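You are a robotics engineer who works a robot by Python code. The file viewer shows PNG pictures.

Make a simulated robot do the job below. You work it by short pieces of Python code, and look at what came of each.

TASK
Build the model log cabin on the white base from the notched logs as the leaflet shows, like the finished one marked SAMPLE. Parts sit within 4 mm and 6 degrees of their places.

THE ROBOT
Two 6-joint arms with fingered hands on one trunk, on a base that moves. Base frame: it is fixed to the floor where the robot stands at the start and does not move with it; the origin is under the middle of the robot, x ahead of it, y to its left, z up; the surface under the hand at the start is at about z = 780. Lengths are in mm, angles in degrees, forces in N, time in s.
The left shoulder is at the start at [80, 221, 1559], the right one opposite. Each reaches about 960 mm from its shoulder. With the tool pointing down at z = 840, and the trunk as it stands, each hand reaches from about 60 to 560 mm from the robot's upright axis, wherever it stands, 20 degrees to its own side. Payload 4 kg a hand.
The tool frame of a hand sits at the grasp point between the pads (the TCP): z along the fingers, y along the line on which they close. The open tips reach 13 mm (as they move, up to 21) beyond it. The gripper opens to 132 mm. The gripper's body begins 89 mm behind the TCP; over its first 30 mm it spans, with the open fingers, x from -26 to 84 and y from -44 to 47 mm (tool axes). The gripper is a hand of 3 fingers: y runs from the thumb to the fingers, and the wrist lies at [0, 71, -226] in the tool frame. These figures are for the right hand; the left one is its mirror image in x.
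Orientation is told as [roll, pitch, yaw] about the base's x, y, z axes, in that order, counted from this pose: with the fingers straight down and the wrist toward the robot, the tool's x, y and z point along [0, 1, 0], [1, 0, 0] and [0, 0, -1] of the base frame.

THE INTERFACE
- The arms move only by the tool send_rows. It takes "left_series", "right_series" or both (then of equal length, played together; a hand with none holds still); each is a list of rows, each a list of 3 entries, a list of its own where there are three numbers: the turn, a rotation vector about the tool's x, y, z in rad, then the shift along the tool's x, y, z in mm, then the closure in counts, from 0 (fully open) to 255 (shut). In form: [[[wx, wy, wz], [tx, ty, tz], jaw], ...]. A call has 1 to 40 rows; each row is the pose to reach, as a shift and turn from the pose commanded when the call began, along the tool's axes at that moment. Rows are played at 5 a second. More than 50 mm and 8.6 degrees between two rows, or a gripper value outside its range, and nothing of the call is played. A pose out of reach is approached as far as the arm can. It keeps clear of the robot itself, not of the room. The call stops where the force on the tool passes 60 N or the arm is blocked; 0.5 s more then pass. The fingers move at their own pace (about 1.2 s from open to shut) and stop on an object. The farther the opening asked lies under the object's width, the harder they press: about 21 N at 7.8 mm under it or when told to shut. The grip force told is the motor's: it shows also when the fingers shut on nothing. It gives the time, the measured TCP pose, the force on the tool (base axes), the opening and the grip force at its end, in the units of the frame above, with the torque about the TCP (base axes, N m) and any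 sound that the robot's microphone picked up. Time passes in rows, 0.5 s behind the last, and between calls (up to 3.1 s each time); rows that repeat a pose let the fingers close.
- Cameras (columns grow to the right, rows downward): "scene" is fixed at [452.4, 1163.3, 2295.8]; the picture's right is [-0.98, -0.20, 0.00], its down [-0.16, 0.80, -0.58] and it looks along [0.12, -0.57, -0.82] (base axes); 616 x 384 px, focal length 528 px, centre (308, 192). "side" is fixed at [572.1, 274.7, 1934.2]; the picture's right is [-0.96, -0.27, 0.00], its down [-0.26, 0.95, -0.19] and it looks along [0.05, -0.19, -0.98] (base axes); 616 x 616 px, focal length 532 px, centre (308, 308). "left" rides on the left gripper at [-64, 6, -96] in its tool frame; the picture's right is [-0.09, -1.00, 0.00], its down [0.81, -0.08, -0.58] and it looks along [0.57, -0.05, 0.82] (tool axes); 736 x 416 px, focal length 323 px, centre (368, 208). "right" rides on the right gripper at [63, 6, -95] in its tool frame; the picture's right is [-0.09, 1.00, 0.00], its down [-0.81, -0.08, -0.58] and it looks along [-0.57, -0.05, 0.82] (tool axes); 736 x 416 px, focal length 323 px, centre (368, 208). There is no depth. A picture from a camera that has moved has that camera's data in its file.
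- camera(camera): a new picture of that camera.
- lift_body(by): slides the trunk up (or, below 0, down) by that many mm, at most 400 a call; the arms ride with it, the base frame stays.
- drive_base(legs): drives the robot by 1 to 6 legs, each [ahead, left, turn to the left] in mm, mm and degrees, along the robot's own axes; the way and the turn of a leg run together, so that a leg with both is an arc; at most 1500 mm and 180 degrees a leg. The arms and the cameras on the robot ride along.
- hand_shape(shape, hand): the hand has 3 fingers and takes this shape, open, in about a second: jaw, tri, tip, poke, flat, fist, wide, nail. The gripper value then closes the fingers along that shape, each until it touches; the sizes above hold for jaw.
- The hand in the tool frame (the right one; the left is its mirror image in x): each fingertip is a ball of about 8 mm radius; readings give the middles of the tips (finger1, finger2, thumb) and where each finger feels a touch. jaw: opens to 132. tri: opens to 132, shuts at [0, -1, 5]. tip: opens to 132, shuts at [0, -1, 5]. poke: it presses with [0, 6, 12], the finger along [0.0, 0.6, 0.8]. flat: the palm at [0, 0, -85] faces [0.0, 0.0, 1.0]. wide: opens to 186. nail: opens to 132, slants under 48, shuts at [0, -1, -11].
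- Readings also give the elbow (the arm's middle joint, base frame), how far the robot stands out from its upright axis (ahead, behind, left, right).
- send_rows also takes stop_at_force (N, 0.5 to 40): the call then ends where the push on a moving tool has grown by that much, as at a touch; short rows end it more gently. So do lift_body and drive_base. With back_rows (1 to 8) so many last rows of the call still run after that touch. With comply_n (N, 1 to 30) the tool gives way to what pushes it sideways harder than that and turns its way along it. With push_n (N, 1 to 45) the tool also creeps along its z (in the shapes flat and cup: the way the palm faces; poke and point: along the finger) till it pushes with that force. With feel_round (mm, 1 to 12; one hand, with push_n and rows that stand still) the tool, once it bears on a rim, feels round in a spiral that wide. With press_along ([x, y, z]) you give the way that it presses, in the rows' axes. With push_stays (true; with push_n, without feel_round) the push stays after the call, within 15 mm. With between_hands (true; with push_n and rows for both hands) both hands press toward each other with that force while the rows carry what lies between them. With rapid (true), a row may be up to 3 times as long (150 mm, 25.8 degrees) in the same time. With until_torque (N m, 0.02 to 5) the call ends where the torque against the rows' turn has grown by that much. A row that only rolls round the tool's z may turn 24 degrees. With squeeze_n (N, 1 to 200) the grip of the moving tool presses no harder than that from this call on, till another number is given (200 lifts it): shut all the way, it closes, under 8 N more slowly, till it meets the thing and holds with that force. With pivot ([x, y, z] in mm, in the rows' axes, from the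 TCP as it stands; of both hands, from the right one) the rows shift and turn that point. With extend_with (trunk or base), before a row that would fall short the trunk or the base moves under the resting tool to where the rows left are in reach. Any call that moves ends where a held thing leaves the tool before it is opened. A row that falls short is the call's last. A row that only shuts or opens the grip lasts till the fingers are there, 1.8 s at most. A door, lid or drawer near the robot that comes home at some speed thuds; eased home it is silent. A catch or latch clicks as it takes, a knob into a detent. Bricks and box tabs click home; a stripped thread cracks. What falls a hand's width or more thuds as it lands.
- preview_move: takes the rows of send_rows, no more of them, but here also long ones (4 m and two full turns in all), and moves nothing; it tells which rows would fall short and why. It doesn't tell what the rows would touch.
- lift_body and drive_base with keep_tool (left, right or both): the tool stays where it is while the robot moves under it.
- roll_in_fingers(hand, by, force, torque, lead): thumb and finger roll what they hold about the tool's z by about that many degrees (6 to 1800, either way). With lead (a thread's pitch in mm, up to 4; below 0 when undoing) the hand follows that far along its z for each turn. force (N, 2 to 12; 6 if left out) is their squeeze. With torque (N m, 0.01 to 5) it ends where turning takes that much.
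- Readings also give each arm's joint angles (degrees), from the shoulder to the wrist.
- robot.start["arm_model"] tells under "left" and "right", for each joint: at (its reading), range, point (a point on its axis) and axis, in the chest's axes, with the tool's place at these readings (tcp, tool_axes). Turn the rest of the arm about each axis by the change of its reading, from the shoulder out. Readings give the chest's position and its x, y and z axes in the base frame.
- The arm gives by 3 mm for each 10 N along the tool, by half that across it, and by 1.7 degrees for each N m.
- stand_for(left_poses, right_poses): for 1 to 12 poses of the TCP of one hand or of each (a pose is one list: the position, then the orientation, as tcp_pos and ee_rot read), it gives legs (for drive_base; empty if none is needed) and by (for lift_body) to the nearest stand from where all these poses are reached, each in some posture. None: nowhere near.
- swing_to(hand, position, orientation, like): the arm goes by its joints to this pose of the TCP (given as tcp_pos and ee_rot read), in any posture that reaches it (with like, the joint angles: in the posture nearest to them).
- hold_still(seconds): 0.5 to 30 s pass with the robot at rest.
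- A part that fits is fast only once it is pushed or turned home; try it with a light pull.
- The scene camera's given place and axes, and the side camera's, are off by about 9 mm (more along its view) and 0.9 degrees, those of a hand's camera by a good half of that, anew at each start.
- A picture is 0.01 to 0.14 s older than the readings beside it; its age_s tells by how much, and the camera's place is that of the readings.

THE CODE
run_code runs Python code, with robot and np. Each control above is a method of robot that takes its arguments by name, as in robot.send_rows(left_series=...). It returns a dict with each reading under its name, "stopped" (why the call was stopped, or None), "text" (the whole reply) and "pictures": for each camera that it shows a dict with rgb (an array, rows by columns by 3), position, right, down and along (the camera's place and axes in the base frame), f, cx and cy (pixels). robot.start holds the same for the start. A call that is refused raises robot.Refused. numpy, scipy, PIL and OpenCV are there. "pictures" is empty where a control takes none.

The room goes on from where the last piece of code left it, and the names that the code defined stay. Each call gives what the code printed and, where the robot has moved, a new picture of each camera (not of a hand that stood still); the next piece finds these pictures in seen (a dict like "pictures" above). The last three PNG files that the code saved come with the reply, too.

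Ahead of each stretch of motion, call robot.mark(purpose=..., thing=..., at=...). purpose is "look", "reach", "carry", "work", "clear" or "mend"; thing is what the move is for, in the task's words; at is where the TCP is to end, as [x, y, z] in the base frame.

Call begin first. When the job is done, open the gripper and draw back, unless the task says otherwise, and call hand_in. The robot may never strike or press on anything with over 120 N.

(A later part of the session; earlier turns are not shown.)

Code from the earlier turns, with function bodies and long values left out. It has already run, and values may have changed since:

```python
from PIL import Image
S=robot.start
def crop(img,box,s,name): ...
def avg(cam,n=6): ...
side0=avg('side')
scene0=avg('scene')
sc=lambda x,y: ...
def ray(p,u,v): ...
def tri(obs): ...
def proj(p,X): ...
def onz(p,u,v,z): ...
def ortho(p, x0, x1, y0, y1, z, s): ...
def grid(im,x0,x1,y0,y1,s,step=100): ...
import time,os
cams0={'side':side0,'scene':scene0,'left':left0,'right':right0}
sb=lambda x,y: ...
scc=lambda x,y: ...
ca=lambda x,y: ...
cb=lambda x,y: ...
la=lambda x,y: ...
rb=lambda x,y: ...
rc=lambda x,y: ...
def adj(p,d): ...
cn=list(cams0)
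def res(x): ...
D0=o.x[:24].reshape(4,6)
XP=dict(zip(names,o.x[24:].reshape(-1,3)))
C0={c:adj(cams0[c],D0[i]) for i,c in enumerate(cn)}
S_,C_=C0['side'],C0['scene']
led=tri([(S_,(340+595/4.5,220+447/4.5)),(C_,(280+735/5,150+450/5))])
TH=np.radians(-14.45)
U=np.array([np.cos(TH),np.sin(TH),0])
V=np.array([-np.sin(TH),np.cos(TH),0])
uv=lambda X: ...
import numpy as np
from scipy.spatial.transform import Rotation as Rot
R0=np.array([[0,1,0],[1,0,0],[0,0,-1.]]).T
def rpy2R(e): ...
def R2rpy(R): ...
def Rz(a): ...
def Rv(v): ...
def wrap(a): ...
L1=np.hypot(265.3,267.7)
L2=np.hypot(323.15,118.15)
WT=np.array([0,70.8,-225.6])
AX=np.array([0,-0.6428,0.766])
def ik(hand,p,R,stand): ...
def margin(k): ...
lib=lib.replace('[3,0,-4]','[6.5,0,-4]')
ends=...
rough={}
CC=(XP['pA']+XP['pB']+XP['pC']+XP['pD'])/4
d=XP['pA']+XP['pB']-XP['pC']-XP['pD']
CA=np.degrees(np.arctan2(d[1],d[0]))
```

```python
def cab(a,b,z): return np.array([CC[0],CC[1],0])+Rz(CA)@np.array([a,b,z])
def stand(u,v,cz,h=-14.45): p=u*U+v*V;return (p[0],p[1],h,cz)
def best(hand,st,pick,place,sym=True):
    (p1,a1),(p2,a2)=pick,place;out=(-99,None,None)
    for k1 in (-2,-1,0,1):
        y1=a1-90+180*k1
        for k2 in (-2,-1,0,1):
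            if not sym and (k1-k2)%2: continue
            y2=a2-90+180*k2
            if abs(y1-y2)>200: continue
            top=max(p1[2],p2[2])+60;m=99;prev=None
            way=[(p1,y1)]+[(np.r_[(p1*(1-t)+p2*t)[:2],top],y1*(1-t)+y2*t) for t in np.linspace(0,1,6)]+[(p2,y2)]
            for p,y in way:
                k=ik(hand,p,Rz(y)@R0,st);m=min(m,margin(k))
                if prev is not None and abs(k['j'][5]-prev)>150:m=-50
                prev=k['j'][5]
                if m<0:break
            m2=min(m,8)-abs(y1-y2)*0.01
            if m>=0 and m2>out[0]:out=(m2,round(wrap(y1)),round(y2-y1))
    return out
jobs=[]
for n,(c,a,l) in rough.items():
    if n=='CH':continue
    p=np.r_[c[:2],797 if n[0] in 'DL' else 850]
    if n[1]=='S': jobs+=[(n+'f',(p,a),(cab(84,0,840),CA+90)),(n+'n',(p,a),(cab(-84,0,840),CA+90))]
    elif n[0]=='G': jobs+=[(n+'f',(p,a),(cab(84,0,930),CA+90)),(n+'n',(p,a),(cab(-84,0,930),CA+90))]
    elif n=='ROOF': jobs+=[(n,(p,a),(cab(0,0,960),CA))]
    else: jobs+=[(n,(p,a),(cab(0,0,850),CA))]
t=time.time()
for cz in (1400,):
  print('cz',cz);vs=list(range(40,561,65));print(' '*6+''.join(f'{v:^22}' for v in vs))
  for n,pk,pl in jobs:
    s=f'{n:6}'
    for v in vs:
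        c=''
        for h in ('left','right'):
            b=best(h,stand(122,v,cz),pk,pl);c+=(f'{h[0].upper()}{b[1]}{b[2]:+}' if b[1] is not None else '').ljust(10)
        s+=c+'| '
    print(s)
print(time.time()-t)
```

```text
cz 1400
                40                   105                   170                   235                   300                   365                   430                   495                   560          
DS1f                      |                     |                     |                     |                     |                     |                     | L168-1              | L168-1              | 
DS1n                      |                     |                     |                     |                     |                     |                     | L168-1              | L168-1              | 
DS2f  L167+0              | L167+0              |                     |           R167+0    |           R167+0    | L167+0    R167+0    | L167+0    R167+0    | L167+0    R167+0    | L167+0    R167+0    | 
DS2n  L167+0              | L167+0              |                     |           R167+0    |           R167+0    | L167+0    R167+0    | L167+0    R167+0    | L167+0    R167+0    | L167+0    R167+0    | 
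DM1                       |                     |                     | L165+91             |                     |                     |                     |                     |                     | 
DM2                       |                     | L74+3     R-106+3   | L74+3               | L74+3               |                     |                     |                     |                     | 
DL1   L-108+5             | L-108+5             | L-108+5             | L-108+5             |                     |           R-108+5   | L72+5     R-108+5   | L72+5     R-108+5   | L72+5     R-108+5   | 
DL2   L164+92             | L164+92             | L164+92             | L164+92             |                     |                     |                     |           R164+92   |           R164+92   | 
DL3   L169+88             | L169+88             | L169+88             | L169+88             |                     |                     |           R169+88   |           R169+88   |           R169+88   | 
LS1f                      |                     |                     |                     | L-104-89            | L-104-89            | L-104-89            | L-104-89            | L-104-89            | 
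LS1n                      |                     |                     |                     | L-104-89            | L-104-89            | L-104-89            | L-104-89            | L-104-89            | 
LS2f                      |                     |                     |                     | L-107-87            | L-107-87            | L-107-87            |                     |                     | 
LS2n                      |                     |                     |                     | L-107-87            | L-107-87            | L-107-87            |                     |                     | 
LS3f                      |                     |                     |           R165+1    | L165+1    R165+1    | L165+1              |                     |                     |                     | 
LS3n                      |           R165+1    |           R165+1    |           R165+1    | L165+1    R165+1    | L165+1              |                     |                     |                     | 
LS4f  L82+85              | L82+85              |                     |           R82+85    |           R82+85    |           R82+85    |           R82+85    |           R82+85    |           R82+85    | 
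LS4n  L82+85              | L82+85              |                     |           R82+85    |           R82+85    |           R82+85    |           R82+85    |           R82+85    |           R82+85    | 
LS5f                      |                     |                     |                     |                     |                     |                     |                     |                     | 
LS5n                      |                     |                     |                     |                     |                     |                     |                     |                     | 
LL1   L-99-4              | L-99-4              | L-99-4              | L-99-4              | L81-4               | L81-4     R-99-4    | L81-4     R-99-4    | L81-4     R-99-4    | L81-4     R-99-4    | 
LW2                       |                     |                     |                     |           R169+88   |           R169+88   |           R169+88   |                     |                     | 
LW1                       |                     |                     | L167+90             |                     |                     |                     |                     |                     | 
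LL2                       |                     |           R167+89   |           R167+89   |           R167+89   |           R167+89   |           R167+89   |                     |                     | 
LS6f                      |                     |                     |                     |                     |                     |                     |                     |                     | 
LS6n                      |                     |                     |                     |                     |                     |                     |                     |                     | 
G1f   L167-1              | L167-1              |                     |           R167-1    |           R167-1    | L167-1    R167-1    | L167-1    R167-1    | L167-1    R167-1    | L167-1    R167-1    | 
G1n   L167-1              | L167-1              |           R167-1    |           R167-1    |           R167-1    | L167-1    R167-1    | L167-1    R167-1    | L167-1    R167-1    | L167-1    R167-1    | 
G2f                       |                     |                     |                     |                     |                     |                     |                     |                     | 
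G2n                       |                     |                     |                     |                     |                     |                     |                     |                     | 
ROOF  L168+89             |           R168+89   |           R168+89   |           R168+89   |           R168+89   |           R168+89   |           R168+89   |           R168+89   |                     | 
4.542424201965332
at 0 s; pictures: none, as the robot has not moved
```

```python
vis='''
import numpy as np, cv2, itertools, scipy.sparse as sp
from scipy.spatial import ConvexHull
from scipy.ndimage import map_coordinates
DIM0=dict(one=1,r=11.2,h=10,fw=5,gw=10,nd=5,nw=12.5,sS=56,sL=84,LS=86,LM=112,LL=127,w0=7,w1=53,wd=3,
 pa=131,pb=96.5,pt=12.5,sl=112,sw=10,sh=10,sf=5,snw=12.5,d0=-55.5,d1=-17,db0=-70.7,db1=-90,dz=56,
 gl=86,gt=10,ge=10,gh=62,gn=12,gf=48,Rl=128,Rw=100,Re=4,Rh=70,Rr=5,Rt=86,Rrl=125,ka=-45,kb=42,kw=13,kz=76,kh=7.5,cw=10.5,cl=42,cp=7,cq=18,zt=782)
DN=list(DIM0);ND=len(DN)
class _D: pass
D=_D()
for i,n in enumerate(DN): setattr(D,n,np.eye(ND)[i])
O=0*D.one
def P3(x,y,z): return np.array([x,y,z])
def box_e(x0,x1,y0,y1,z0,z1,vert=True):
    c=[(x0,y0),(x1,y0),(x1,y1),(x0,y1)];E=[]
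    for i in range(4):
        E.append((P3(*c[i],z1),P3(*c[(i+1)%4],z1),1))
        if vert:E.append((P3(*c[i],z0),P3(*c[i],z1),0.6))
    return E
def box_v(x0,x1,y0,y1,z0,z1): return [P3(x,y,z) for x in(x0,x1) for y in(y0,y1) for z in(z0,z1)]
def logdims(kind): return {'S':(D.sS,D.LS),'M':(D.sL,D.LM),'W':(D.sL,D.LM),'L':(D.sL,D.LL)}[kind]
def model(kind,dv,cam=None):
    """edges (p0,p1,weight) and convex solids, linear in the dimensions; cam in the part's frame"""
    E=[];Sd=[]
    if kind in 'SMLW':
        s,L=logdims(kind);r,h,nd=dv@D.r,dv@D.h,dv@D.nd
        full=[(-L,-s-D.nw),(-s+D.nw,s-D.nw),(s+D.nw,L)];cut=[(-s-D.nw,-s+D.nw),(s-D.nw,s+D.nw)]
        if kind=='W': full=[full[0],(-s+D.nw,D.w0),(D.w1,s-D.nw),full[2]];cut.append((D.w0,D.w1))
        am=np.arcsin(min(h/r,.999));an=np.arcsin(nd/r)
        cy=lambda x,a,sg:P3(x,sg*np.cos(a)*D.r,D.h+np.sin(a)*D.r)
        for x0,x1 in full: Sd.append([cy(x,a,sg) for x in(x0,x1) for sg in(1,-1) for a in np.linspace(-am,am,7)])
        for x0,x1 in cut: Sd.append([cy(x,a,sg) for x in(x0,x1) for sg in(1,-1) for a in np.linspace(-an,an,3)])
        if cam is not None:
            cyy,cz=cam[1],cam[2]-h;dd=np.hypot(cyy,cz);a0=np.arctan2(cz,cyy)
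            for sg in(1,-1):
                a=a0+sg*np.arccos(min(r/dd,1));yy,zz=np.cos(a),np.sin(a)
                if abs(zz)*r<=nd: segs=[(-L+2*D.one,L-2*D.one)]
                else: segs=full
                for x0,x1 in segs:
                    if abs(zz)*r<=h: E.append((P3(x0,yy*D.r,D.h+zz*D.r),P3(x1,yy*D.r,D.h+zz*D.r),1))
                    else: E.append((P3(x0,np.sign(yy)*D.fw,D.h+np.sign(zz)*D.h),P3(x1,np.sign(yy)*D.fw,D.h+np.sign(zz)*D.h),1))
            for x0,x1 in full:
                for sg in(1,-1):E.append((P3(x0,sg*D.fw,2*D.h),P3(x1,sg*D.fw,2*D.h),-0.4))
            for k,(x0,x1) in enumerate(cut):
                fl=D.nd if k<2 else D.wd
                for x,sg in((x0,1),(x1,-1)):
                    E.append((P3(x,-D.fw,2*D.h),P3(x,D.fw,2*D.h),1))
                    if k<2:
                        for s2 in(1,-1):E.append((cy(x,am,s2),cy(x,an,s2),-0.6))
                    if sg*(cam[0]-dv@x)>0.25*cam[2]: E.append((P3(x,-D.gw,D.h+fl),P3(x,D.gw,D.h+fl),-0.6))
                if k<2:
                    for sg in(1,-1):E.append((P3(x0,sg*D.gw,D.h+fl),P3(x1,sg*D.gw,D.h+fl),-0.5))
            for sg in(1,-1):
                x=sg*L;facing=sg*(cam[0]-dv@x)>0
                zs=-1 if facing else 1
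                E.append((P3(x,-D.fw,D.h+zs*D.h),P3(x,D.fw,D.h+zs*D.h),0.7))
                for s2 in(1,-1):E.append((cy(x,zs*am,s2),cy(x,zs*an,s2),0.5))
    elif kind=='B':
        E+=box_e(-D.pa,D.pa,-D.pb,D.pb,O,D.pt,False);Sd.append(box_v(-D.pa,D.pa,-D.pb,D.pb,O,D.pt))
        for sg in(1,-1):
            y0,y1=sg*D.sS-D.sw,sg*D.sS+D.sw
            for x0,x1 in[(-D.sl,-D.sL-D.snw),(-D.sL+D.snw,D.sL-D.snw),(D.sL+D.snw,D.sl)]:
                z=D.pt+D.sh;Sd.append(box_v(x0,x1,y0,y1,D.pt,z))
                for x in(x0,x1):E.append((P3(x,y0,z),P3(x,y1,z),1))
                if cam is not None:
                    for y,s2 in((y0,-1),(y1,1)):
                        f=s2*(cam[1]-dv@y)>0
                        E.append((P3(x0,y,z),P3(x1,y,z),-0.7 if f else 1))
            Sd.append(box_v(-D.sl,D.sl,y0,y1,D.pt,D.pt+D.sf))
        E+=box_e(D.d0,D.d1,D.db1,D.db0,D.pt,D.pt+D.dz);Sd.append(box_v(D.d0,D.d1,D.db1,D.db0,D.pt,D.pt+D.dz))
    elif kind=='G':
        for sg in(1,-1):
            pr=[(sg*D.gl,O),(sg*D.gl,D.ge),(sg*D.gn,D.gh),(sg*D.gn,D.gf),(O,D.gf)]
            for y in(D.gt,-D.gt):
                for i in range(4):E.append((P3(pr[i][0],y,pr[i][1]),P3(pr[i+1][0],y,pr[i+1][1]),1 if i==1 else -0.6))
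            for i in(1,2):E.append((P3(pr[i][0],-D.gt,pr[i][1]),P3(pr[i][0],D.gt,pr[i][1]),1))
            Sd.append([P3(x,y,z) for y in(D.gt,-D.gt) for x,z in pr[:3]+[(sg*D.gn,O)]])
        for y in(D.gt,-D.gt):E.append((P3(-40*D.one,y,O),P3(40*D.one,y,O),0.5))
        Sd.append(box_v(-D.gn,D.gn,-D.gt,D.gt,O,D.gf))
    elif kind=='R':
        for sg in(1,-1):
            E.append((P3(-D.Rl,sg*D.Rw,D.Re),P3(D.Rl,sg*D.Rw,D.Re),1))
            for x in(D.Rl,-D.Rl):E.append((P3(x,sg*D.Rw,D.Re),P3(x,O,D.Rh),1))
            Sd.append([P3(x,y,z-dz*D.one) for x in(D.Rl,-D.Rl) for y,z in((sg*D.Rw,D.Re),(O,D.Rh)) for dz in(0,4)])
        E+=box_e(-D.Rrl,D.Rrl,-D.Rr,D.Rr,O,D.Rt,False);Sd.append(box_v(-D.Rrl,D.Rrl,-D.Rr,D.Rr,D.Rh-3*D.one,D.Rt))
        E+=box_e(D.ka-D.kw,D.ka+D.kw,D.kb-D.kw,D.kb+D.kw,D.kz-20*D.one,D.kz);Sd.append(box_v(D.ka-D.kw,D.ka+D.kw,D.kb-D.kw,D.kb+D.kw,D.kz-30*D.one,D.kz))
        E+=box_e(D.ka-D.kh,D.ka+D.kh,D.kb-D.kh,D.kb+D.kh,O,D.kz,False)
    elif kind=='C':
        E+=box_e(O,D.cl,-D.cw,D.cw,O,2*D.cw);Sd.append(box_v(O,D.cl,-D.cw,D.cw,O,2*D.cw))
        E+=box_e(-D.cq,O,-D.cp,D.cp,D.cw-D.cp,D.cw+D.cp);Sd.append(box_v(-D.cq,O,-D.cp,D.cp,D.cw-D.cp,D.cw+D.cp))
    return E,Sd
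HE={'left':(np.array([-64,6,-96.]),),'right':(np.array([63,6,-95.]),)}
class Scene:
    def __init__(s):
        s.dv=np.array([DIM0[n] for n in DN],float);s.dv0=s.dv.copy();s.cam={c:np.zeros(6) for c in('side','scene','left','right')}
        s.inst=[];s.world={};s.pics=[];s._h={}
    def add(s,name,kind,p,R,mode='table',hand=None,sig=None):
        s.inst.append(dict(name=name,kind=kind,p=np.array(p,float),R=np.array(R),mode=mode,hand=hand,p0=np.array(p,float),R0=np.array(R),sig=sig));s.world[name]=len(s.inst)-1
    def addpic(s,cam,p,rd):
        R=np.array([p['right'],p['down'],p['along']],float).T;u,_,vt=np.linalg.svd(R)
        q=dict(cam=cam,rgb=p['rgb'],R=u@vt,o=np.array(p['position'],float),f=p['f'],cx=p['cx'],cy=p['cy'],e=np.zeros(6),world=dict(s.world),m=None,
          hands={h:dict(p=np.array(rd[h+'_tcp_pos'],float),R=rpy2R(rd[h+'_ee_rot']),tips=np.array(rd[h+'_fingertips']),elbow=np.array(rd[h+'_elbow'])) for h in('left','right')},chest=np.array(rd['chest position']),cax=np.array(rd['chest axes']).T)
        s.pics.append(q);return len(s.pics)-1
    def campose(s,q,noise=True):
        d=s.cam[q['cam']];R=q['R']@Rv(np.radians(d[3:]));o=q['o']+q['R']@d[:3]
        if q['cam'] in HE and noise:
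            t=q['hands'][q['cam']]['p'];E=Rv(np.radians(q['e'][3:]));R=E@R;o=t+E@(o-t)+q['e'][:3]
        return o,R
    def pic(s,i):
        q=s.pics[i];o,R=s.campose(q);return dict(rgb=q['rgb'],position=o,right=R[:,0],down=R[:,1],along=R[:,2],f=q['f'],cx=q['cx'],cy=q['cy'])
    def tool(s,q,h):
        H=q['hands'][h]
        if q['cam']==h: return H['p']+q['e'][:3],Rv(np.radians(q['e'][3:]))@H['R']
        return H['p'],H['R']
    def pose(s,k,q=None):
        I=s.inst[k]
        if I['mode']=='table': return np.r_[I['p'][:2],s.dv@D.zt],I['R']
        if I['mode']=='held': p,R=s.tool(q,I['hand']);return p+R@I['p'],R@I['R']
        return I['p'],I['R']
    def hulls(s,kind):
        key=(kind,s.dv.round(1).tobytes())
        if key not in s._h: s._h[key]=[np.unique(ConvexHull(np.array(v)@s.dv).equations.round(5),axis=0) for v in model(kind,s.dv)[1]]
        return s._h[key]
    def capsules(s,q):
        C=[]
        for h,H in q['hands'].items():
            T=lambda v:H['p']+H['R']@np.array(v,float);m=1 if h=='right' else -1
            for t in H['tips']:
                sg=np.sign(t[1]) if abs(t[1])>1 else 1;kn=np.array([t[0],sg*(0.45*abs(t[1])+24),-50]);b=[t[0],sg*30,-90]
                C+=[(T(t),T(0.6*t+0.4*kn),11.5),(T(0.6*t+0.4*kn),T(kn),15),(T(kn),T(b),16)]
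            if q['cam']!=h:
                w=T(WT);sh=q['chest']+q['cax']@[74,-m*221,0]
                C+=[(T([0,0,-110]),T([0,10,-140]),58),(T([0,10,-140]),w,55),(w,w,80),(w,H['elbow'],62),(H['elbow'],H['elbow'],98),(H['elbow'],sh,80),(T([m*70,6,-105]),T([m*30,6,-135]),26)]
        return C
    def visible(s,q,X,o):
        ok=np.ones(len(X),bool);d=o-X;n=np.linalg.norm(d,axis=1);d=d/n[:,None]
        for a,b,r in s.capsules(q):
            for t in np.linspace(0,1,max(2,int(np.linalg.norm(b-a)/r*2.5)+1)):
                c=a+(b-a)*t-X;l=np.clip((c*d).sum(1),0,n);ok&=np.linalg.norm(c-l[:,None]*d,axis=1)>r
        for k in q['world'].values():
            p,R=s.pose(k,q);c=p-X;near=ok&(np.linalg.norm(c-(c*d).sum(1)[:,None]*d,axis=1)<185);ix=np.where(near)[0]
            if not len(ix):continue
            Xl=(X[ix]-p)@R;dl=d[ix]@R
            for H in s.hulls(s.inst[k]['kind']):
                num=-(Xl@H[:,:3].T+H[:,3]+0.45);den=dl@H[:,:3].T;den[np.abs(den)<1e-9]=1e-9;t=num/den
                t0=np.where(den<0,t,-1e9).max(1);t1=np.where(den>0,t,1e9).min(1);ok[ix[(t1>np.maximum(t0,0)+0.2)]]=False
        return ok
    def samples(s,i,names=None,step=3.0):
        q=s.pics[i];o,R=s.campose(q);out=[]
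        for name,k in q['world'].items():
            if names is not None and name not in names:continue
            p,Ro=s.pose(k,q);cl=(o-p)@Ro
            if q['cam'] in HE and (np.linalg.norm(cl)>650):continue
            for a,b,w in model(s.inst[k]['kind'],s.dv,cl)[0]:
                A,B=p+Ro@(a@s.dv),p+Ro@(b@s.dv);dist=np.linalg.norm((A+B)/2-o);pxmm=q['f']/dist
                if w<0 and pxmm<1.1:continue
                dd=(B-A);ln=np.linalg.norm(np.cross(dd,((A+B)/2-o)/dist))*pxmm
                if ln<1.5:continue
                n=int(np.clip(ln/step,1,24));mg=min(0.25,1.5/ln)
                for t in mg+(1-2*mg)*(np.arange(n)+.5)/n: out.append((k,a+(b-a)*t,A+dd*t,dd/np.linalg.norm(dd),abs(w)))
        if not out:return None
        K=np.array([x[0] for x in out]);B=np.array([x[1] for x in out]);X=np.array([x[2] for x in out]);T=np.array([x[3] for x in out]);W=np.array([x[4] for x in out])
        c=(X-o)@R;c2=(X+0.1*T-o)@R;z=np.maximum(c[:,2:],1);u=c[:,:2]/z*q['f']+[q['cx'],q['cy']];t=c2[:,:2]/np.maximum(c2[:,2:],1)*q['f']+[q['cx'],q['cy']]-u
        ok=(c[:,2]>20)&(u[:,0]>4)&(u[:,0]<2*q['cx']-4)&(u[:,1]>4)&(u[:,1]<2*q['cy']-4);ix=np.where(ok)[0];ix=ix[s.visible(q,X[ix],o)]
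        t=t[ix]/np.linalg.norm(t[ix],axis=1)[:,None]
        return dict(K=K[ix],B=B[ix],u=u[ix],t=t,W=W[ix],z=c[ix,2])
    def match(s,i,mm,names=None,minpx=1.3):
        q=s.pics[i];S=s.samples(i,names)
        if S is None or not len(S['K']):q['m']=None;return
        if 'im' not in q:q['im']=cv2.GaussianBlur(q['rgb'].astype(np.float32),(0,0),0.6)
        n=np.c_[-S['t'][:,1],S['t'][:,0]];w=np.clip(mm*q['f']/S['z'],minpx,14);g=np.arange(-15,15.01,0.25)
        pr=0
        for a in(-1,0,1):
            P=S['u'][:,None]+n[:,None]*g[None,:,None]+a*S['t'][:,None]-0.5
            pr=pr+cv2.remap(q['im'],P[...,0].astype(np.float32),P[...,1].astype(np.float32),cv2.INTER_CUBIC,borderMode=cv2.BORDER_REPLICATE)/3
        pr=np.sqrt(np.maximum(pr,0)+8)*20 if False else pr
        G=np.zeros(pr.shape[:2]);dp=pr[:,4:]-pr[:,:-4];G[:,2:-2]=np.sqrt((dp.mean(2))**2+2.0*((dp-dp.mean(2,keepdims=True))**2).sum(2))
        pk=np.zeros_like(G,bool);pk[:,1:-1]=(G[:,1:-1]>=G[:,:-2])&(G[:,1:-1]>G[:,2:])
        sc=np.where(pk&(np.abs(g)[None]<=w[:,None]),np.minimum(G,40)**0.7*np.exp(-(g[None]/w[:,None])**2*1.2),0);j=sc.argmax(1);r=np.arange(len(j))
        ok=(sc[r,j]>0)&(G[r,j]>5);j=np.clip(j,1,len(g)-2);a,b,c=G[r,j-1],G[r,j],G[r,j+1];off=g[j]+0.25*0.5*(a-c)/np.minimum(a-2*b+c,-1e-6)
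        q['m']=dict(K=S['K'][ok],B=S['B'][ok],n=n[ok],y=(S['u']+n*off[:,None])[ok],W=(S['W']*np.minimum(1,b/14))[ok],z=S['z'][ok])
    def lin(s,q):
        m=q['m'];o,R=s.campose(q);Xl=m['B']@s.dv;X=np.zeros_like(Xl);Ro=np.zeros((len(X),3,3));Pp=np.zeros_like(X)
        for k in set(m['K']):
            p,Rk=s.pose(k,q);ix=m['K']==k;X[ix]=p+Xl[ix]@Rk.T;Ro[ix]=Rk;Pp[ix]=p
        c=(X-o)@R;u=c[:,:2]/c[:,2:]*q['f']+[q['cx'],q['cy']];r=((u-m['y'])*m['n']).sum(1)
        gc=np.c_[m['n']*q['f']/c[:,2:],-q['f']*(m['n']*c[:,:2]).sum(1)/c[:,2]**2];g=gc@R.T
        return r,g,gc,c,X,Ro,Pp
    def solve(s,pics,free=None,cams=True,dims=True,it=3,extra=None):
        pics=[i for i in pics if s.pics[i]['m'] is not None and len(s.pics[i]['m']['K'])]
        ks=sorted({k for i in pics for k in s.pics[i]['m']['K'] if free is None or k in free});CN=list(s.cam)
        ik_={k:ND+24+6*j for j,k in enumerate(ks)};ip={i:ND+24+6*len(ks)+6*j for j,i in enumerate(pics)};N=ND+24+6*len(ks)+6*len(pics);rad=np.pi/180
        for _ in range(it):
            H=np.zeros((N,N));b=np.zeros(N)
            def prior(ix,val,sig): ix=np.atleast_1d(ix);H[ix,ix]+=1/np.square(sig);b[ix]+=val/np.square(sig)
            for i in pics:
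                q=s.pics[i];m=q['m'];r,g,gc,c,X,Ro,Pp=s.lin(q);J=np.zeros((len(r),N));gl=np.einsum('ni,nij->nj',g,Ro)
                J[:,:ND]=np.einsum('nj,njd->nd',gl,m['B']);ci=ND+6*CN.index(q['cam']);J[:,ci:ci+3]=-gc;J[:,ci+3:ci+6]=np.cross(gc,c)*rad
                if q['cam'] in HE: J[:,ip[i]:ip[i]+3]=-g;J[:,ip[i]+3:ip[i]+6]=-np.cross(X-q['hands'][q['cam']]['p'],g)*rad
                cnt=np.ones(len(r))
                for k in set(m['K']):
                    ix=m['K']==k;I=s.inst[k];cnt[ix]=ix.sum()
                    if I['mode']=='table':J[ix,DN.index('zt')]+=g[ix,2]
                    Rh=np.eye(3)
                    if I['mode']=='held':
                        Rh=s.tool(q,I['hand'])[1]
                        if I['hand']==q['cam']:J[ix,ip[i]:ip[i]+6]=0
                    if k in ik_:J[ix,ik_[k]:ik_[k]+3]=g[ix]@Rh;J[ix,ik_[k]+3:ik_[k]+6]=np.cross(X[ix]-Pp[ix],g[ix])@Rh*rad
                sg=np.hypot(0.35,0.15*q['f']/c[:,2]);w=m['W']**2/sg**2/(1+(r/(1.5*sg))**2)/(1+cnt/25)
                nz=np.where(np.abs(J).sum(0)>0)[0];Jn=J[:,nz];H[np.ix_(nz,nz)]+=Jn.T@(Jn*w[:,None]);b[nz]+=Jn.T@(w*r)
                prior(np.arange(6)+ip[i],q['e'],np.array([.45,.45,.45,.07,.07,.07]))
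            sd=np.full(ND,3. if dims else 1e-4);sd[0]=1e-6
            if dims:
                for n,v in getattr(s,'dsig',{}).items():sd[DN.index(n)]=v
            prior(np.arange(ND),(s.dv-s.dv0)*dims,sd)
            for j,cn in enumerate(CN): prior(np.arange(6)+ND+6*j,s.cam[cn]*cams,np.array([5,5,9,.55,.55,.55])*(0.55 if cn in HE else 1) if cams else np.full(6,1e-4))
            for k in ks:
                I=s.inst[k];sig=np.array([10,10,1e-4,1e-4,1e-4,5]) if I['mode']=='table' else np.array(I['sig'],float)
                prior(np.arange(6)+ik_[k],np.r_[I['p']-I['p0'],np.degrees(Rot.from_matrix(I['R']@I['R0'].T).as_rotvec())],sig)
            if extra: extra(s,H,b,ik_,ip)
            dx=-np.linalg.solve(H,b);s.dv+=dx[:ND];s.dv[0]=1
            for j,cn in enumerate(CN):s.cam[cn]+=dx[ND+6*j:ND+6*j+6]
            for k in ks:I=s.inst[k];I['p']=I['p']+dx[ik_[k]:ik_[k]+3];I['R']=Rv(dx[ik_[k]+3:ik_[k]+6]*rad)@I['R']
            for i in pics:s.pics[i]['e']+=dx[ip[i]:ip[i]+6]
        s.sd=np.sqrt(np.diag(np.linalg.inv(H)));s.ik=ik_
    def fit(s,pics,mms=(4,2.5,1.5,1.2),names=None,**kw):
        for mm in mms:
            for i in pics:s.match(i,mm,names)
            s.solve(pics,**kw)
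    def draw(s,i,box=None,sc=3,fn='a.png',names=None,pts=True):
        q=s.pics[i];box=box or (0,0,q['rgb'].shape[1],q['rgb'].shape[0]);box=[int(b) for b in box]
        im=Image.fromarray(q['rgb']).crop(box);im=np.array(im.resize((int(im.width*sc),int(im.height*sc)),Image.BICUBIC));S=s.samples(i,names,step=2.5)
        if S is not None and pts:
            for u,t in zip(S['u'],S['t']):
                a=((u-box[:2])*sc-0.5-t*sc*0.5)*16;b=((u-box[:2])*sc-0.5+t*sc*0.5)*16;cv2.line(im,tuple(a.astype(int).tolist()),tuple(b.astype(int).tolist()),(0,255,0),1,cv2.LINE_AA,4)
        if fn:Image.fromarray(im).save(fn)
        return im
    def dims(s): return {n:round(float(v),1) for n,v in zip(DN,s.dv)}
    def get(s,name):
        p,R=s.pose(s.world[name],s.pics[-1]);return p,np.degrees(np.arctan2(R[1,0],R[0,0]))
'''
open('vis.py','w').write(vis);exec(vis)
W=Scene()
for i,c in enumerate(cn):W.cam[c]=D0[i].copy()
kinds={'DS':'S','LS':'S','DM':'M','LL':'M','LW':'W','DL':'L'}
for n,(c,a,l) in rough.items():
    if n[:2] in kinds: W.add(n,kinds[n[:2]],c,Rz(a))
    elif n[0]=='G':W.add(n,'G',c,Rz(a))
W.add('ROOF','R',rough['ROOF'][0],Rz(78));W.add('BASE','B',CC,Rz(CA))
W.add('CH','C',rough['CH'][0]+Rz(141.7)@[-12,0,0],Rz(141.7))
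for c in cn:W.addpic(c,cams0[c],S)
t=time.time();W.fit([0,1,2,3],mms=(5,4,3,2,1.5,1.2));print(time.time()-t)
print(W.dims());print({c:v.round(2) for c,v in W.cam.items()})
W.draw(0,(60,90,480,570),3.2,'a.png');W.draw(2,(0,0,460,400),3.2,'b.png');W.draw(3,(140,0,736,400),2.8,'c.png')
```

```text
5.792733669281006
{'one': 1.0, 'r': 10.2, 'h': 9.2, 'fw': 5.2, 'gw': 9.2, 'nd': 4.5, 'nw': 11.2, 'sS': 55.8, 'sL': 82.5, 'LS': 85.3, 'LM': 111.5, 'LL': 126.2, 'w0': 8.2, 'w1': 53.6, 'wd': 3.0, 'pa': 132.0, 'pb': 96.3, 'pt': 10.1, 'sl': 112.4, 'sw': 9.6, 'sh': 10.2, 'sf': 5.0, 'snw': 10.6, 'd0': -54.8, 'd1': -17.1, 'db0': -69.6, 'db1': -90.5, 'dz': 54.8, 'gl': 86.4, 'gt': 10.5, 'ge': 8.8, 'gh': 60.6, 'gn': 11.3, 'gf': 47.5, 'Rl': 128.9, 'Rw': 100.0, 'Re': 3.2, 'Rh': 72.3, 'Rr': 5.4, 'Rt': 86.6, 'Rrl': 127.2, 'ka': -45.7, 'kb': 41.5, 'kw': 13.4, 'kz': 74.1, 'kh': 7.6, 'cw': 10.2, 'cl': 40.3, 'cp': 7.1, 'cq': 17.7, 'zt': 782.8}
{'side': array([ 1.11, -1.99,  6.77, -0.47, -0.1 , -0.34]), 'scene': array([  1.16,  -5.09, -12.51,   0.52,   0.59,   0.14]), 'left': array([-0.19, -2.28,  8.22,  0.42,  0.18,  0.07]), 'right': array([-0.03, -1.06, -7.75, -0.08,  0.24,  0.26])}
at 0 s; pictures: a.png, b.png, c.png
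```

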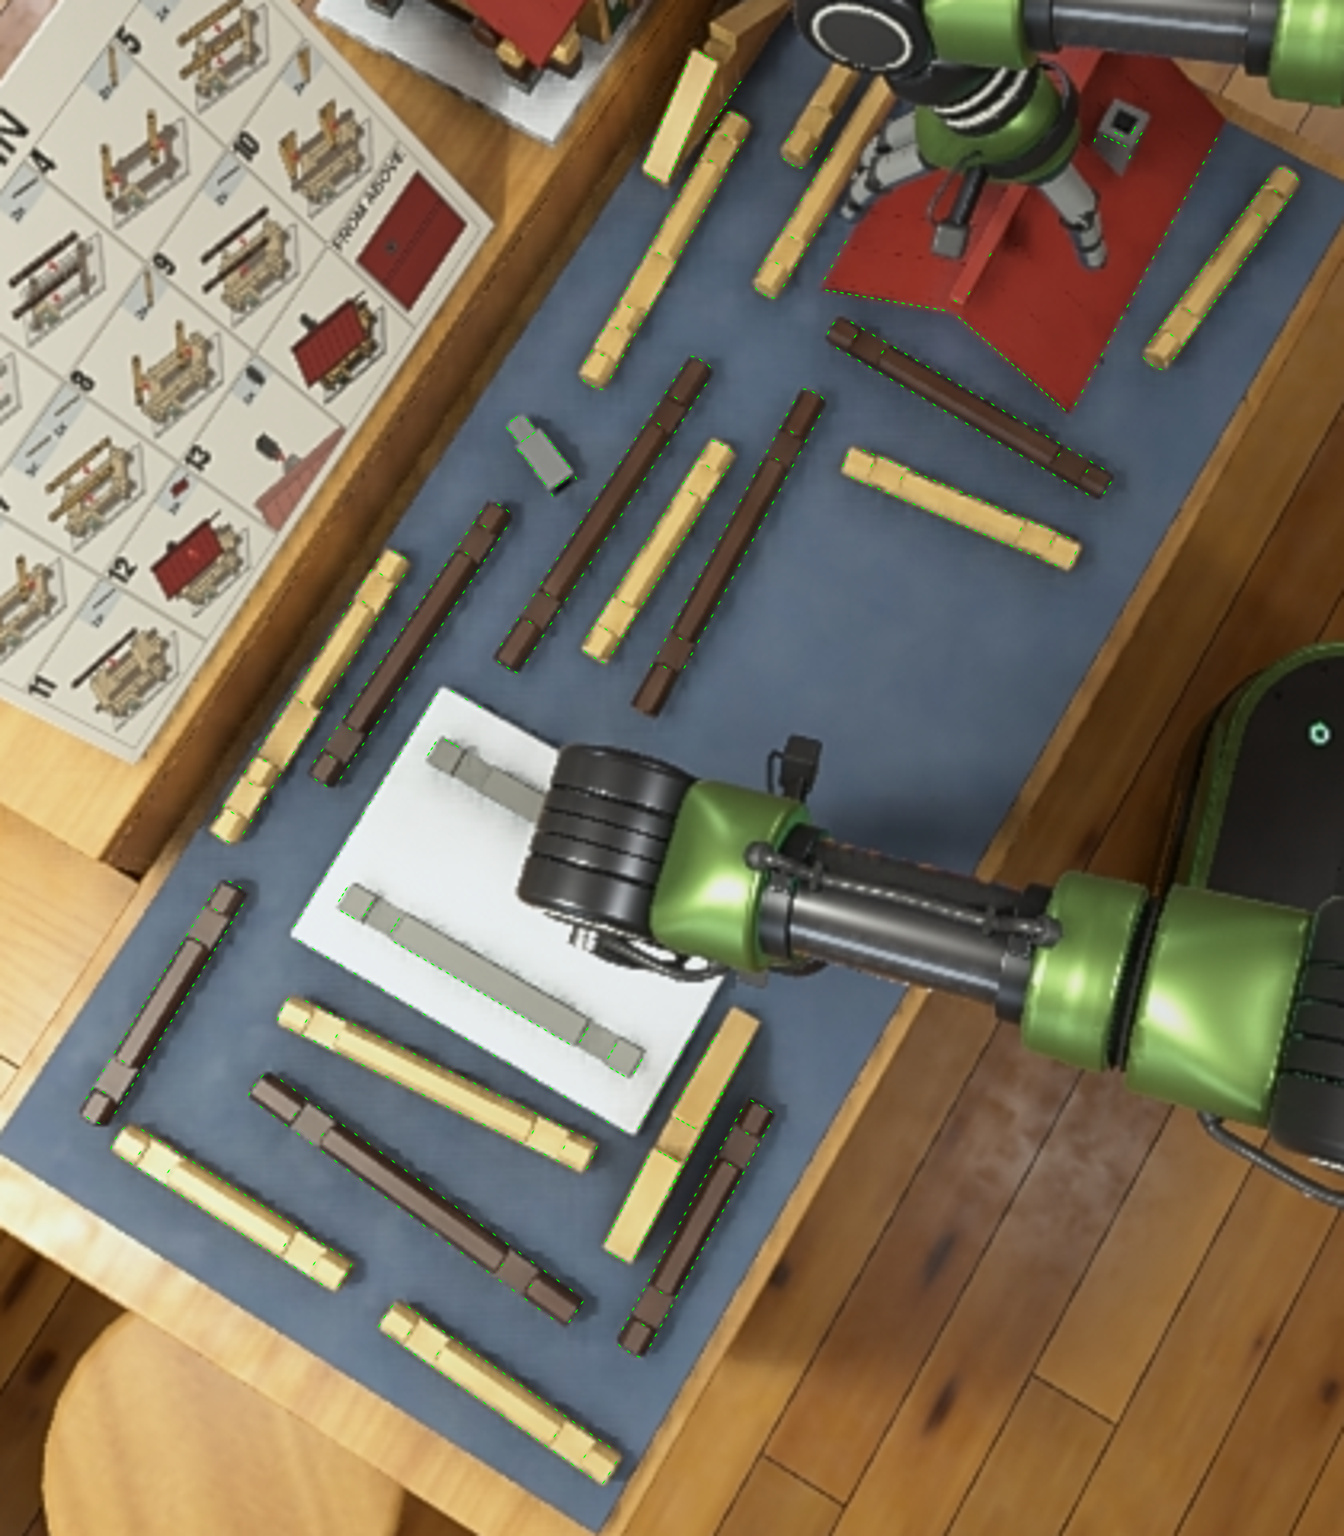

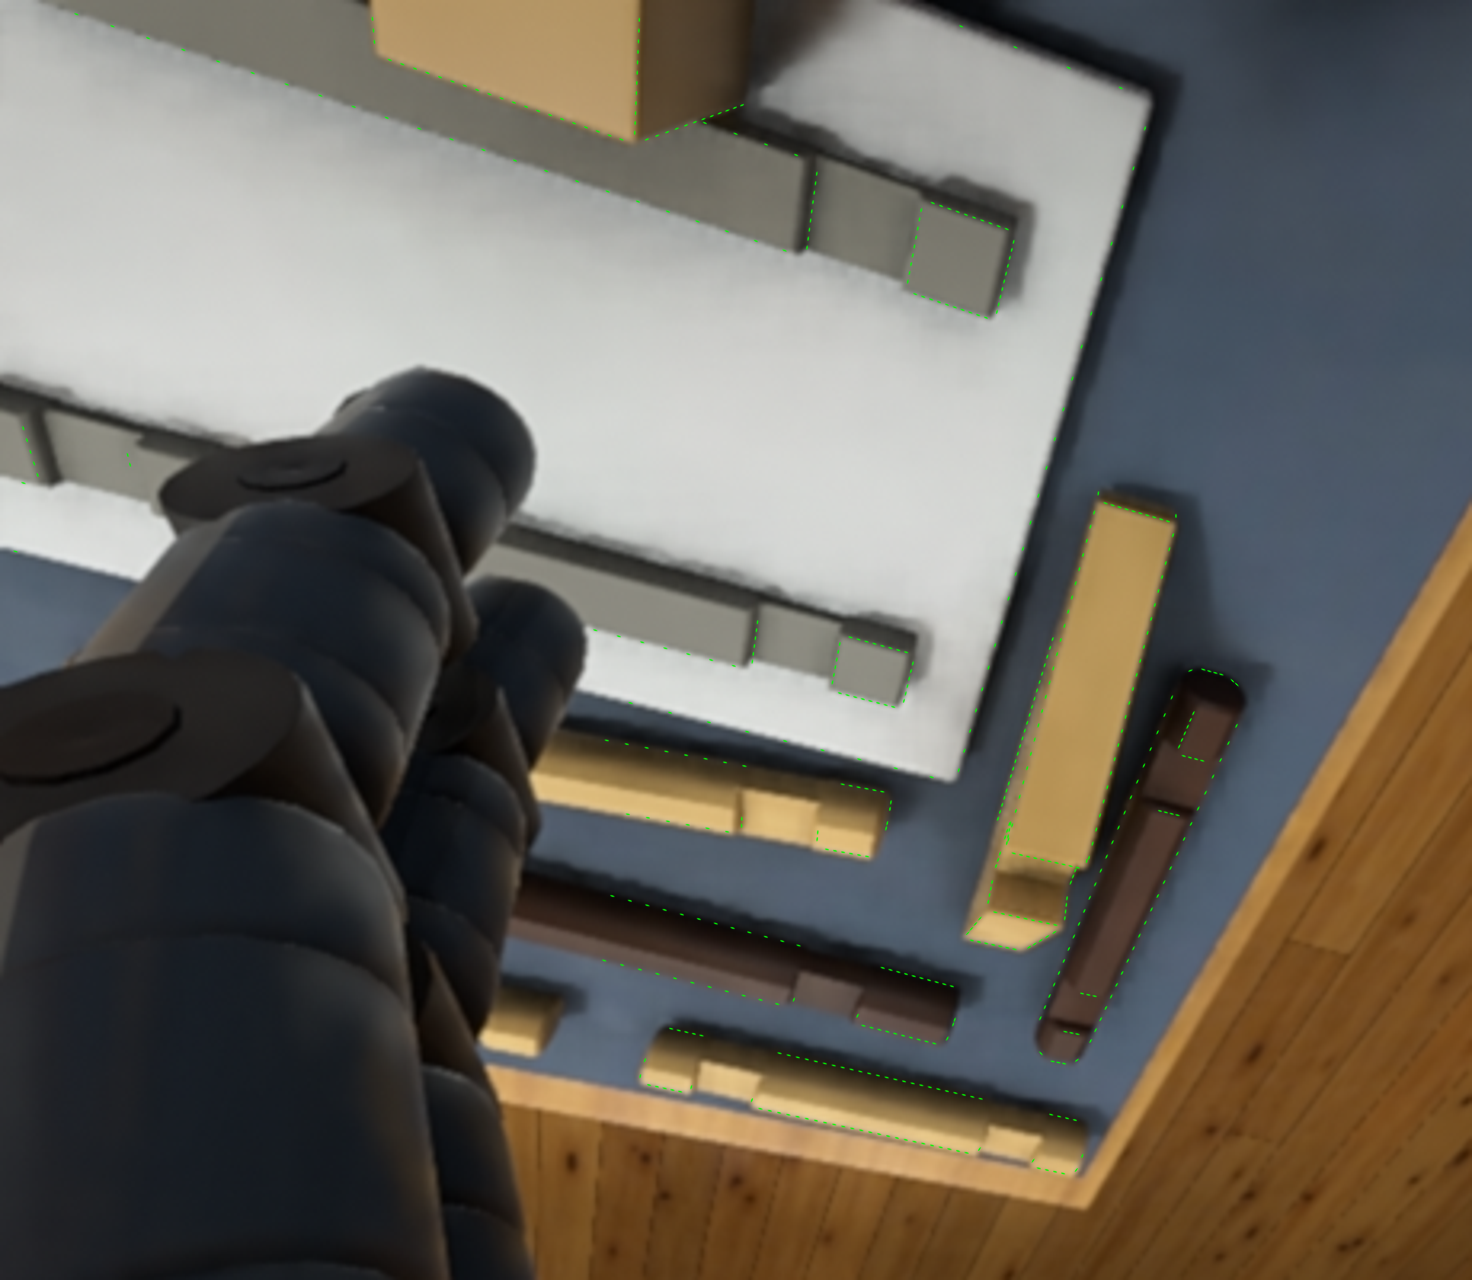

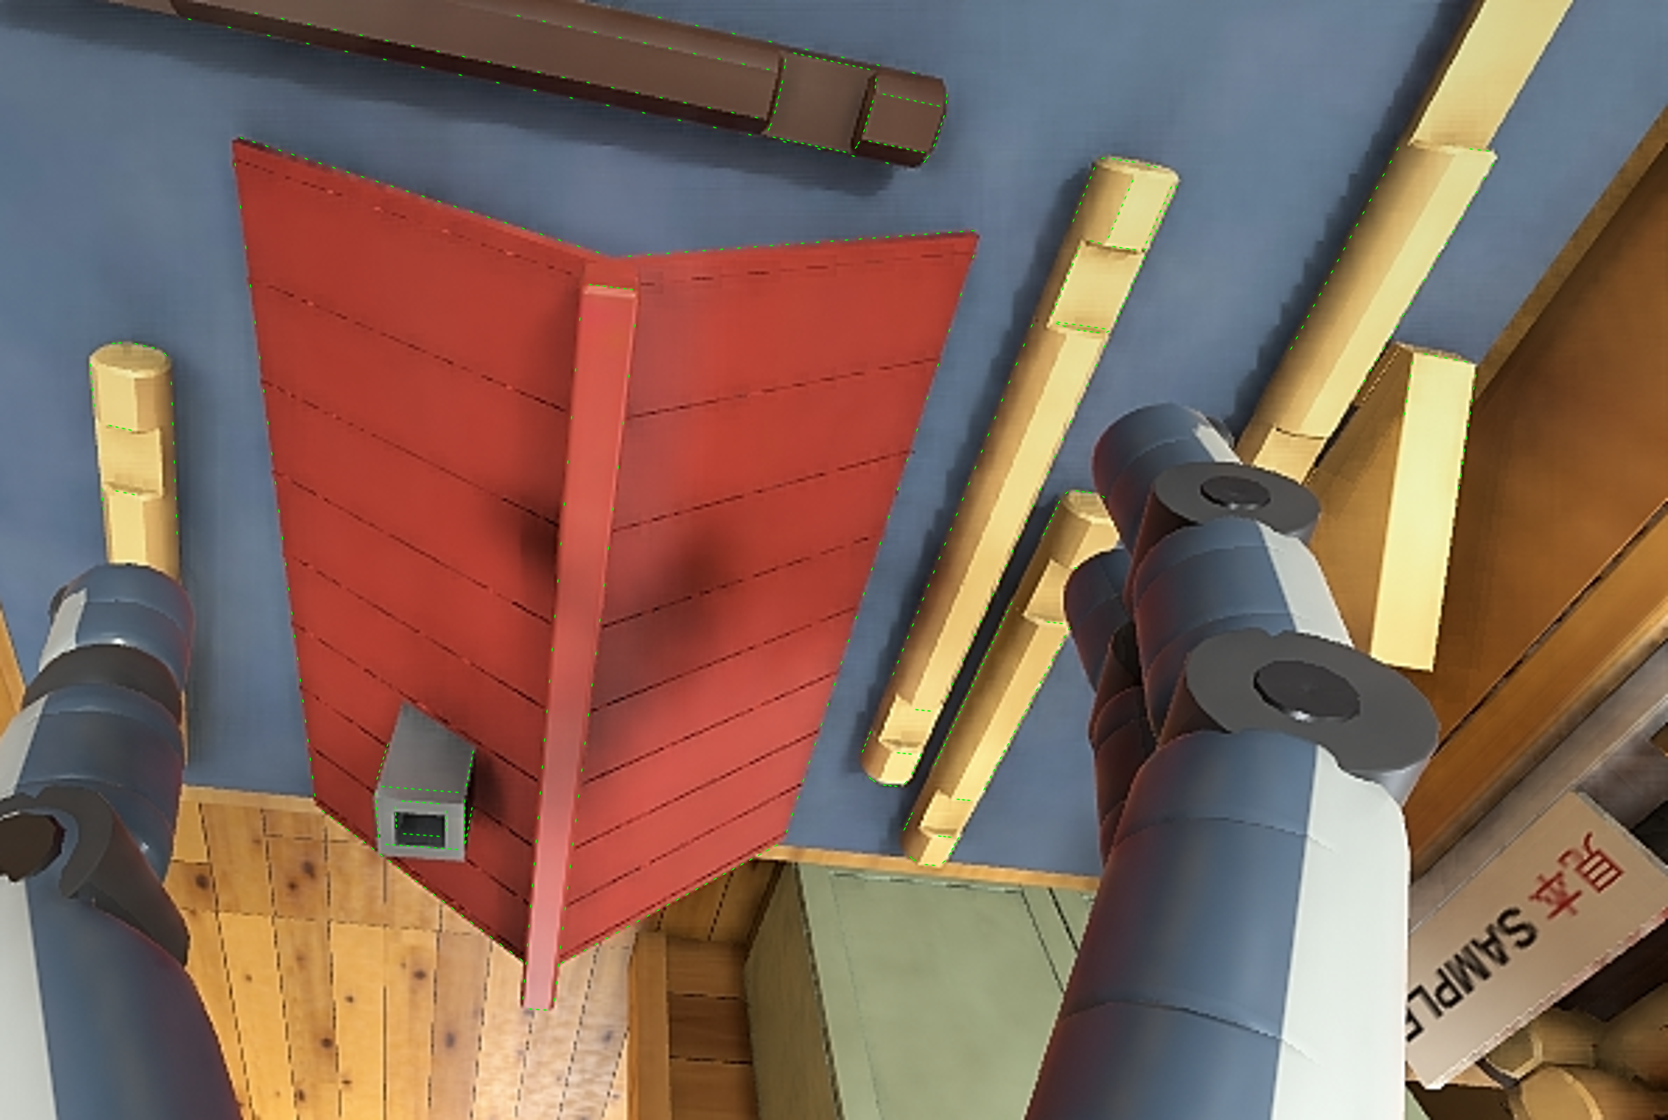

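```python
import itertools
zt=782.5;zp=zt+11
VS=list(range(-110,600,35));CZ=[1260,1310,1360,1410,1460,1510];ST=[(v,c) for v in VS for c in CZ];U0=122
STD=[stand(U0,v,c) for v,c in ST]
def feas(hand,p,yaw,hov):
    out=np.zeros(len(ST),int)
    for i,st in enumerate(STD):
        k=ik(hand,p,Rz(yaw)@R0,st)
        if margin(k)<4:continue
        k2=ik(hand,p+[0,0,hov],Rz(yaw)@R0,st)
        if margin(k2)<1.5 or (k['elbow']@U>340 and k['elbow'][2]<1020):continue
        out[i]=np.sign(k['j'][5])
    return out
def zc(level): return zp+9*level+9+9   # TCP height for a log of this half-course
slots={'2f':(cab(83,0,zc(0)),90,50),'2n':(cab(-83,0,zc(0)),90,50),'3F':(cab(0,-56,zc(1)),0,70),'3B':(cab(0,56,zc(1)),0,70),'4f':(cab(83,0,zc(2)),90,50),'4n':(cab(-83,0,zc(2)),90,50),
'5F':(cab(0,-56,zc(3)),0,50),'5B':(cab(0,56,zc(3)),0,45),'6f':(cab(83,0,zc(4)),90,45),'6n':(cab(-83,0,zc(4)),90,45),'7F':(cab(0,-56,zc(5)),0,45),'7B':(cab(0,56,zc(5)),0,45),
'8f':(cab(83,0,zc(6)),90,45),'8n':(cab(-83,0,zc(6)),90,45),'9F':(cab(0,-56,zc(7)),0,45),'9B':(cab(0,56,zc(7)),0,45),'10f':(cab(83,0,zp+72+42),90,40),'10n':(cab(-83,0,zp+72+42),90,40),'11':(cab(0,0,zp+72+60),0,40),'12':(cab(0,0,zp+72+95),0,40)}
t=time.time();FP={};FS={}
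for h in('left','right'):
    for n in rough:
        if n=='CH':continue
        p,a=W.get(n);p=np.r_[p[:2],zt+(18 if n[0] in'DL' else 42 if n[0]=='G' else 88)]
        for k in(0,1):FP[h,n,k]=(wrap(a-90+180*k),feas(h,p,a-90+180*k,60))
    for n,(p,a,hv) in slots.items():
        for k in(0,1):FS[h,n,k]=(wrap(CA+a-90+180*k),feas(h,p,CA+a-90+180*k,hv))
print(time.time()-t)
def show(F,key):
    y,f=F[key];f=f.reshape(len(VS),len(CZ));s=f'{key[0][0]} {key[1]:5} y{y:5.0f} '
    for j,c in enumerate(CZ):
        parts=[]
        for sg in(1,-1):
            ix=np.where(f[:,j]==sg)[0]
            if len(ix):parts.append(f"{'+' if sg>0 else '-'}[{VS[ix[0]]},{VS[ix[-1]]}]")
        s+=(''.join(parts)).ljust(23)
    if f.any():print(s)
print(CZ)
for key in FP:show(FP,key)
for key in FS:
    if key[1] in('2f','2n','3F','3B','8f','8n','9F','9B','10f','10n','11','12'):show(FS,key)
```

```text
y  165 -[-75,-75]             +[520,555]-[-40,275]   +[520,590]-[-5,310]    +[485,590]-[30,310]    +[485,590]-[65,310]    +[485,590]-[170,345]   
r LS4   y   82 -[415,590]             -[345,590]             -[275,590]             -[205,590]             -[100,590]             -[-40,590]             
r LS4   y  -98 +[-110,65]             +[-110,135]            +[-110,205]            +[-110,275]            +[-110,345]            +[-110,555]            
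r LS5   y  -20                                                                                             -[450,450]             -[380,380]             
r LS5   y  160 +[135,590]-[-110,-75]  +[100,590]-[-110,-5]   +[100,590]-[-110,-5]   +[100,555]-[-110,-5]   +[100,520]-[-110,-5]   +[100,485]-[-110,-5]   
r LL1   y   81                                                                      -[485,590]             -[520,590]                                    
r LL1   y  -99 +[240,275]             +[275,345]             +[310,590]             +[345,590]             +[415,590]             +[485,590]             
r LW2   y  169 +[520,555]-[-110,-110] +[380,520]-[-110,30]   +[275,450]-[-40,65]    +[275,380]-[30,65]                                                   
r LW1   y  167 -[345,380]             -[380,485]             -[450,485]                                                                                  
r LL2   y  167 +[520,520]             +[415,485]             +[275,450]-[-110,-75]  +[170,415]-[-110,-5]   +[170,345]-[-110,-5]   +[135,240]-[-75,-5]    
r LS6   y  166 +[415,415]             +[310,380]             +[100,345]-[-110,-110] +[100,310]-[-110,-75]  +[100,205]-[-110,-75]                         
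r G1    y  -13                                                                                                                    +[345,345]             
r G1    y  167 -[100,590]             -[135,590]             -[135,590]             -[170,590]             -[205,590]             -[240,590]             
r G2    y  164 +[310,380]             +[205,345]-[-110,-40]  +[205,275]-[-110,-5]   +[205,205]-[-40,-5]                                                  
r ROOF  y  168 +[135,590]-[-110,-110] +[135,590]-[-110,-75]  +[135,590]-[-110,-75]  +[135,555]-[-110,-75]  +[100,520]-[-110,-75]  +[100,485]-[-110,-40]  
l 2f    y  167                        +[555,590]             +[415,590]-[-110,-5]   +[310,555]-[-110,100]  +[275,520]-[-75,100]   +[275,415]-[-5,135]    
l 2n    y  -13                                                                                                                    -[485,485]             
l 2n    y  167 +[310,590]-[-110,100]  +[275,590]-[-110,100]  +[275,590]-[-110,135]  +[275,590]-[-110,135]  +[275,590]-[-110,135]  +[275,590]-[-110,135]  
l 3F    y -103                                               +[-5,135]              +[-110,205]            +[-110,415]            +[-110,345]            
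l 3F    y   77                        -[240,590]             -[170,590]             -[65,590]              -[-110,555]            -[-40,485]             
l 3B    y -103                        +[170,170]             +[-110,240]            +[-110,310]            +[-110,520]            +[-75,450]             
l 3B    y   77                        -[345,415]             -[275,590]             -[170,590]             -[-5,590]              -[65,590]              
l 8f    y  167                        +[555,590]             +[380,590]-[-110,30]   +[310,590]-[-110,100]  +[310,555]-[-110,100]  +[275,520]-[-110,100]  
l 8n    y  167 +[310,590]-[-110,100]  +[310,590]-[-110,100]  +[275,590]-[-110,100]  +[275,590]-[-110,100]  +[275,590]-[-110,135]  +[275,590]-[-110,135]  
l 9F    y -103                                               +[-110,-110]           +[-110,170]            +[-110,275]            +[-110,415]            
l 9F    y   77                        -[590,590]             -[205,590]             -[135,590]             -[30,590]              -[-110,555]            
l 9B    y -103                                               +[-110,170]            +[-110,275]            +[-110,590]            +[-110,520]            
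l 9B    y   77                                               -[310,590]             -[240,590]             -[135,590]             -[-5,590]              
l 10f   y  167                        +[520,590]-[-110,-110] +[345,590]-[-110,65]   +[310,590]-[-110,65]   +[310,590]-[-110,100]  +[310,555]-[-110,100]  
l 10n   y  167 +[310,590]-[-110,65]   +[310,590]-[-110,100]  +[310,590]-[-110,100]  +[275,590]-[-110,100]  +[275,590]-[-110,135]  +[275,590]-[-110,135]  
l 11    y -103                                               +[-110,-5]             +[-110,135]            +[-110,205]            +[-110,520]            
l 11    y   77                                               -[450,590]             -[275,590]             -[170,590]             -[-110,590]            
l 12    y -103                                               +[-110,30]             +[-110,100]            +[-110,170]            +[-110,240]            
l 12    y   77                        -[590,590]             -[380,590]             -[310,590]             -[240,590]             -[135,590]             
r 2f    y  167 -[205,205]             -[205,275]             -[240,450]             -[310,555]             -[345,555]             -[450,555]             
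r 2n    y  167 -[65,555]              -[100,555]             -[100,555]             -[135,555]             -[170,590]             -[240,590]             
r 3F    y -103 +[65,65]               +[65,135]              +[100,555]             +[135,590]             +[205,590]             +[275,590]             
r 3F    y   77                                               -[590,590]             -[520,590]             -[345,590]             -[415,590]             
r 3B    y -103 +[170,170]             +[170,590]             +[205,590]             +[275,590]             +[310,590]             +[380,590]             
r 3B    y   77                                                                                             -[450,590]             -[520,590]             
r 8f    y  167 -[170,240]             -[205,310]             -[205,485]             -[240,520]             -[275,555]             -[345,555]             
r 8n    y  167 -[65,520]              -[65,555]              -[100,555]             -[100,555]             -[135,555]             -[170,555]             
r 9F    y -103 +[30,100]              +[65,170]              +[65,310]              +[100,590]             +[135,590]             +[205,590]             
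r 9F    y   77                                                                      -[555,590]             -[275,590]             -[345,590]             
r 9B    y -103 +[135,205]             +[170,275]             +[170,415]             +[205,590]             +[240,590]             +[310,590]             
r 9B    y   77                                                                                             -[380,590]             -[450,590]             
r 10f   y  167 -[170,240]             -[170,310]             -[205,520]             -[205,520]             -[240,520]             -[310,555]             
r 10n   y  167 -[30,520]              -[65,520]              -[65,555]              -[100,555]             -[100,555]             -[135,555]             
r 11    y -103 +[65,170]              +[100,240]             +[100,415]             +[135,590]             +[170,590]             +[205,590]             
r 11    y   77                                                                                                                    -[345,590]             
r 12    y -103 +[65,205]              +[65,275]              +[100,450]             +[100,520]             +[135,590]             +[170,590]             
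r 12    y   77                                                                                                                    -[590,590]
at 0 s; pictures: none, as the robot has not moved
```

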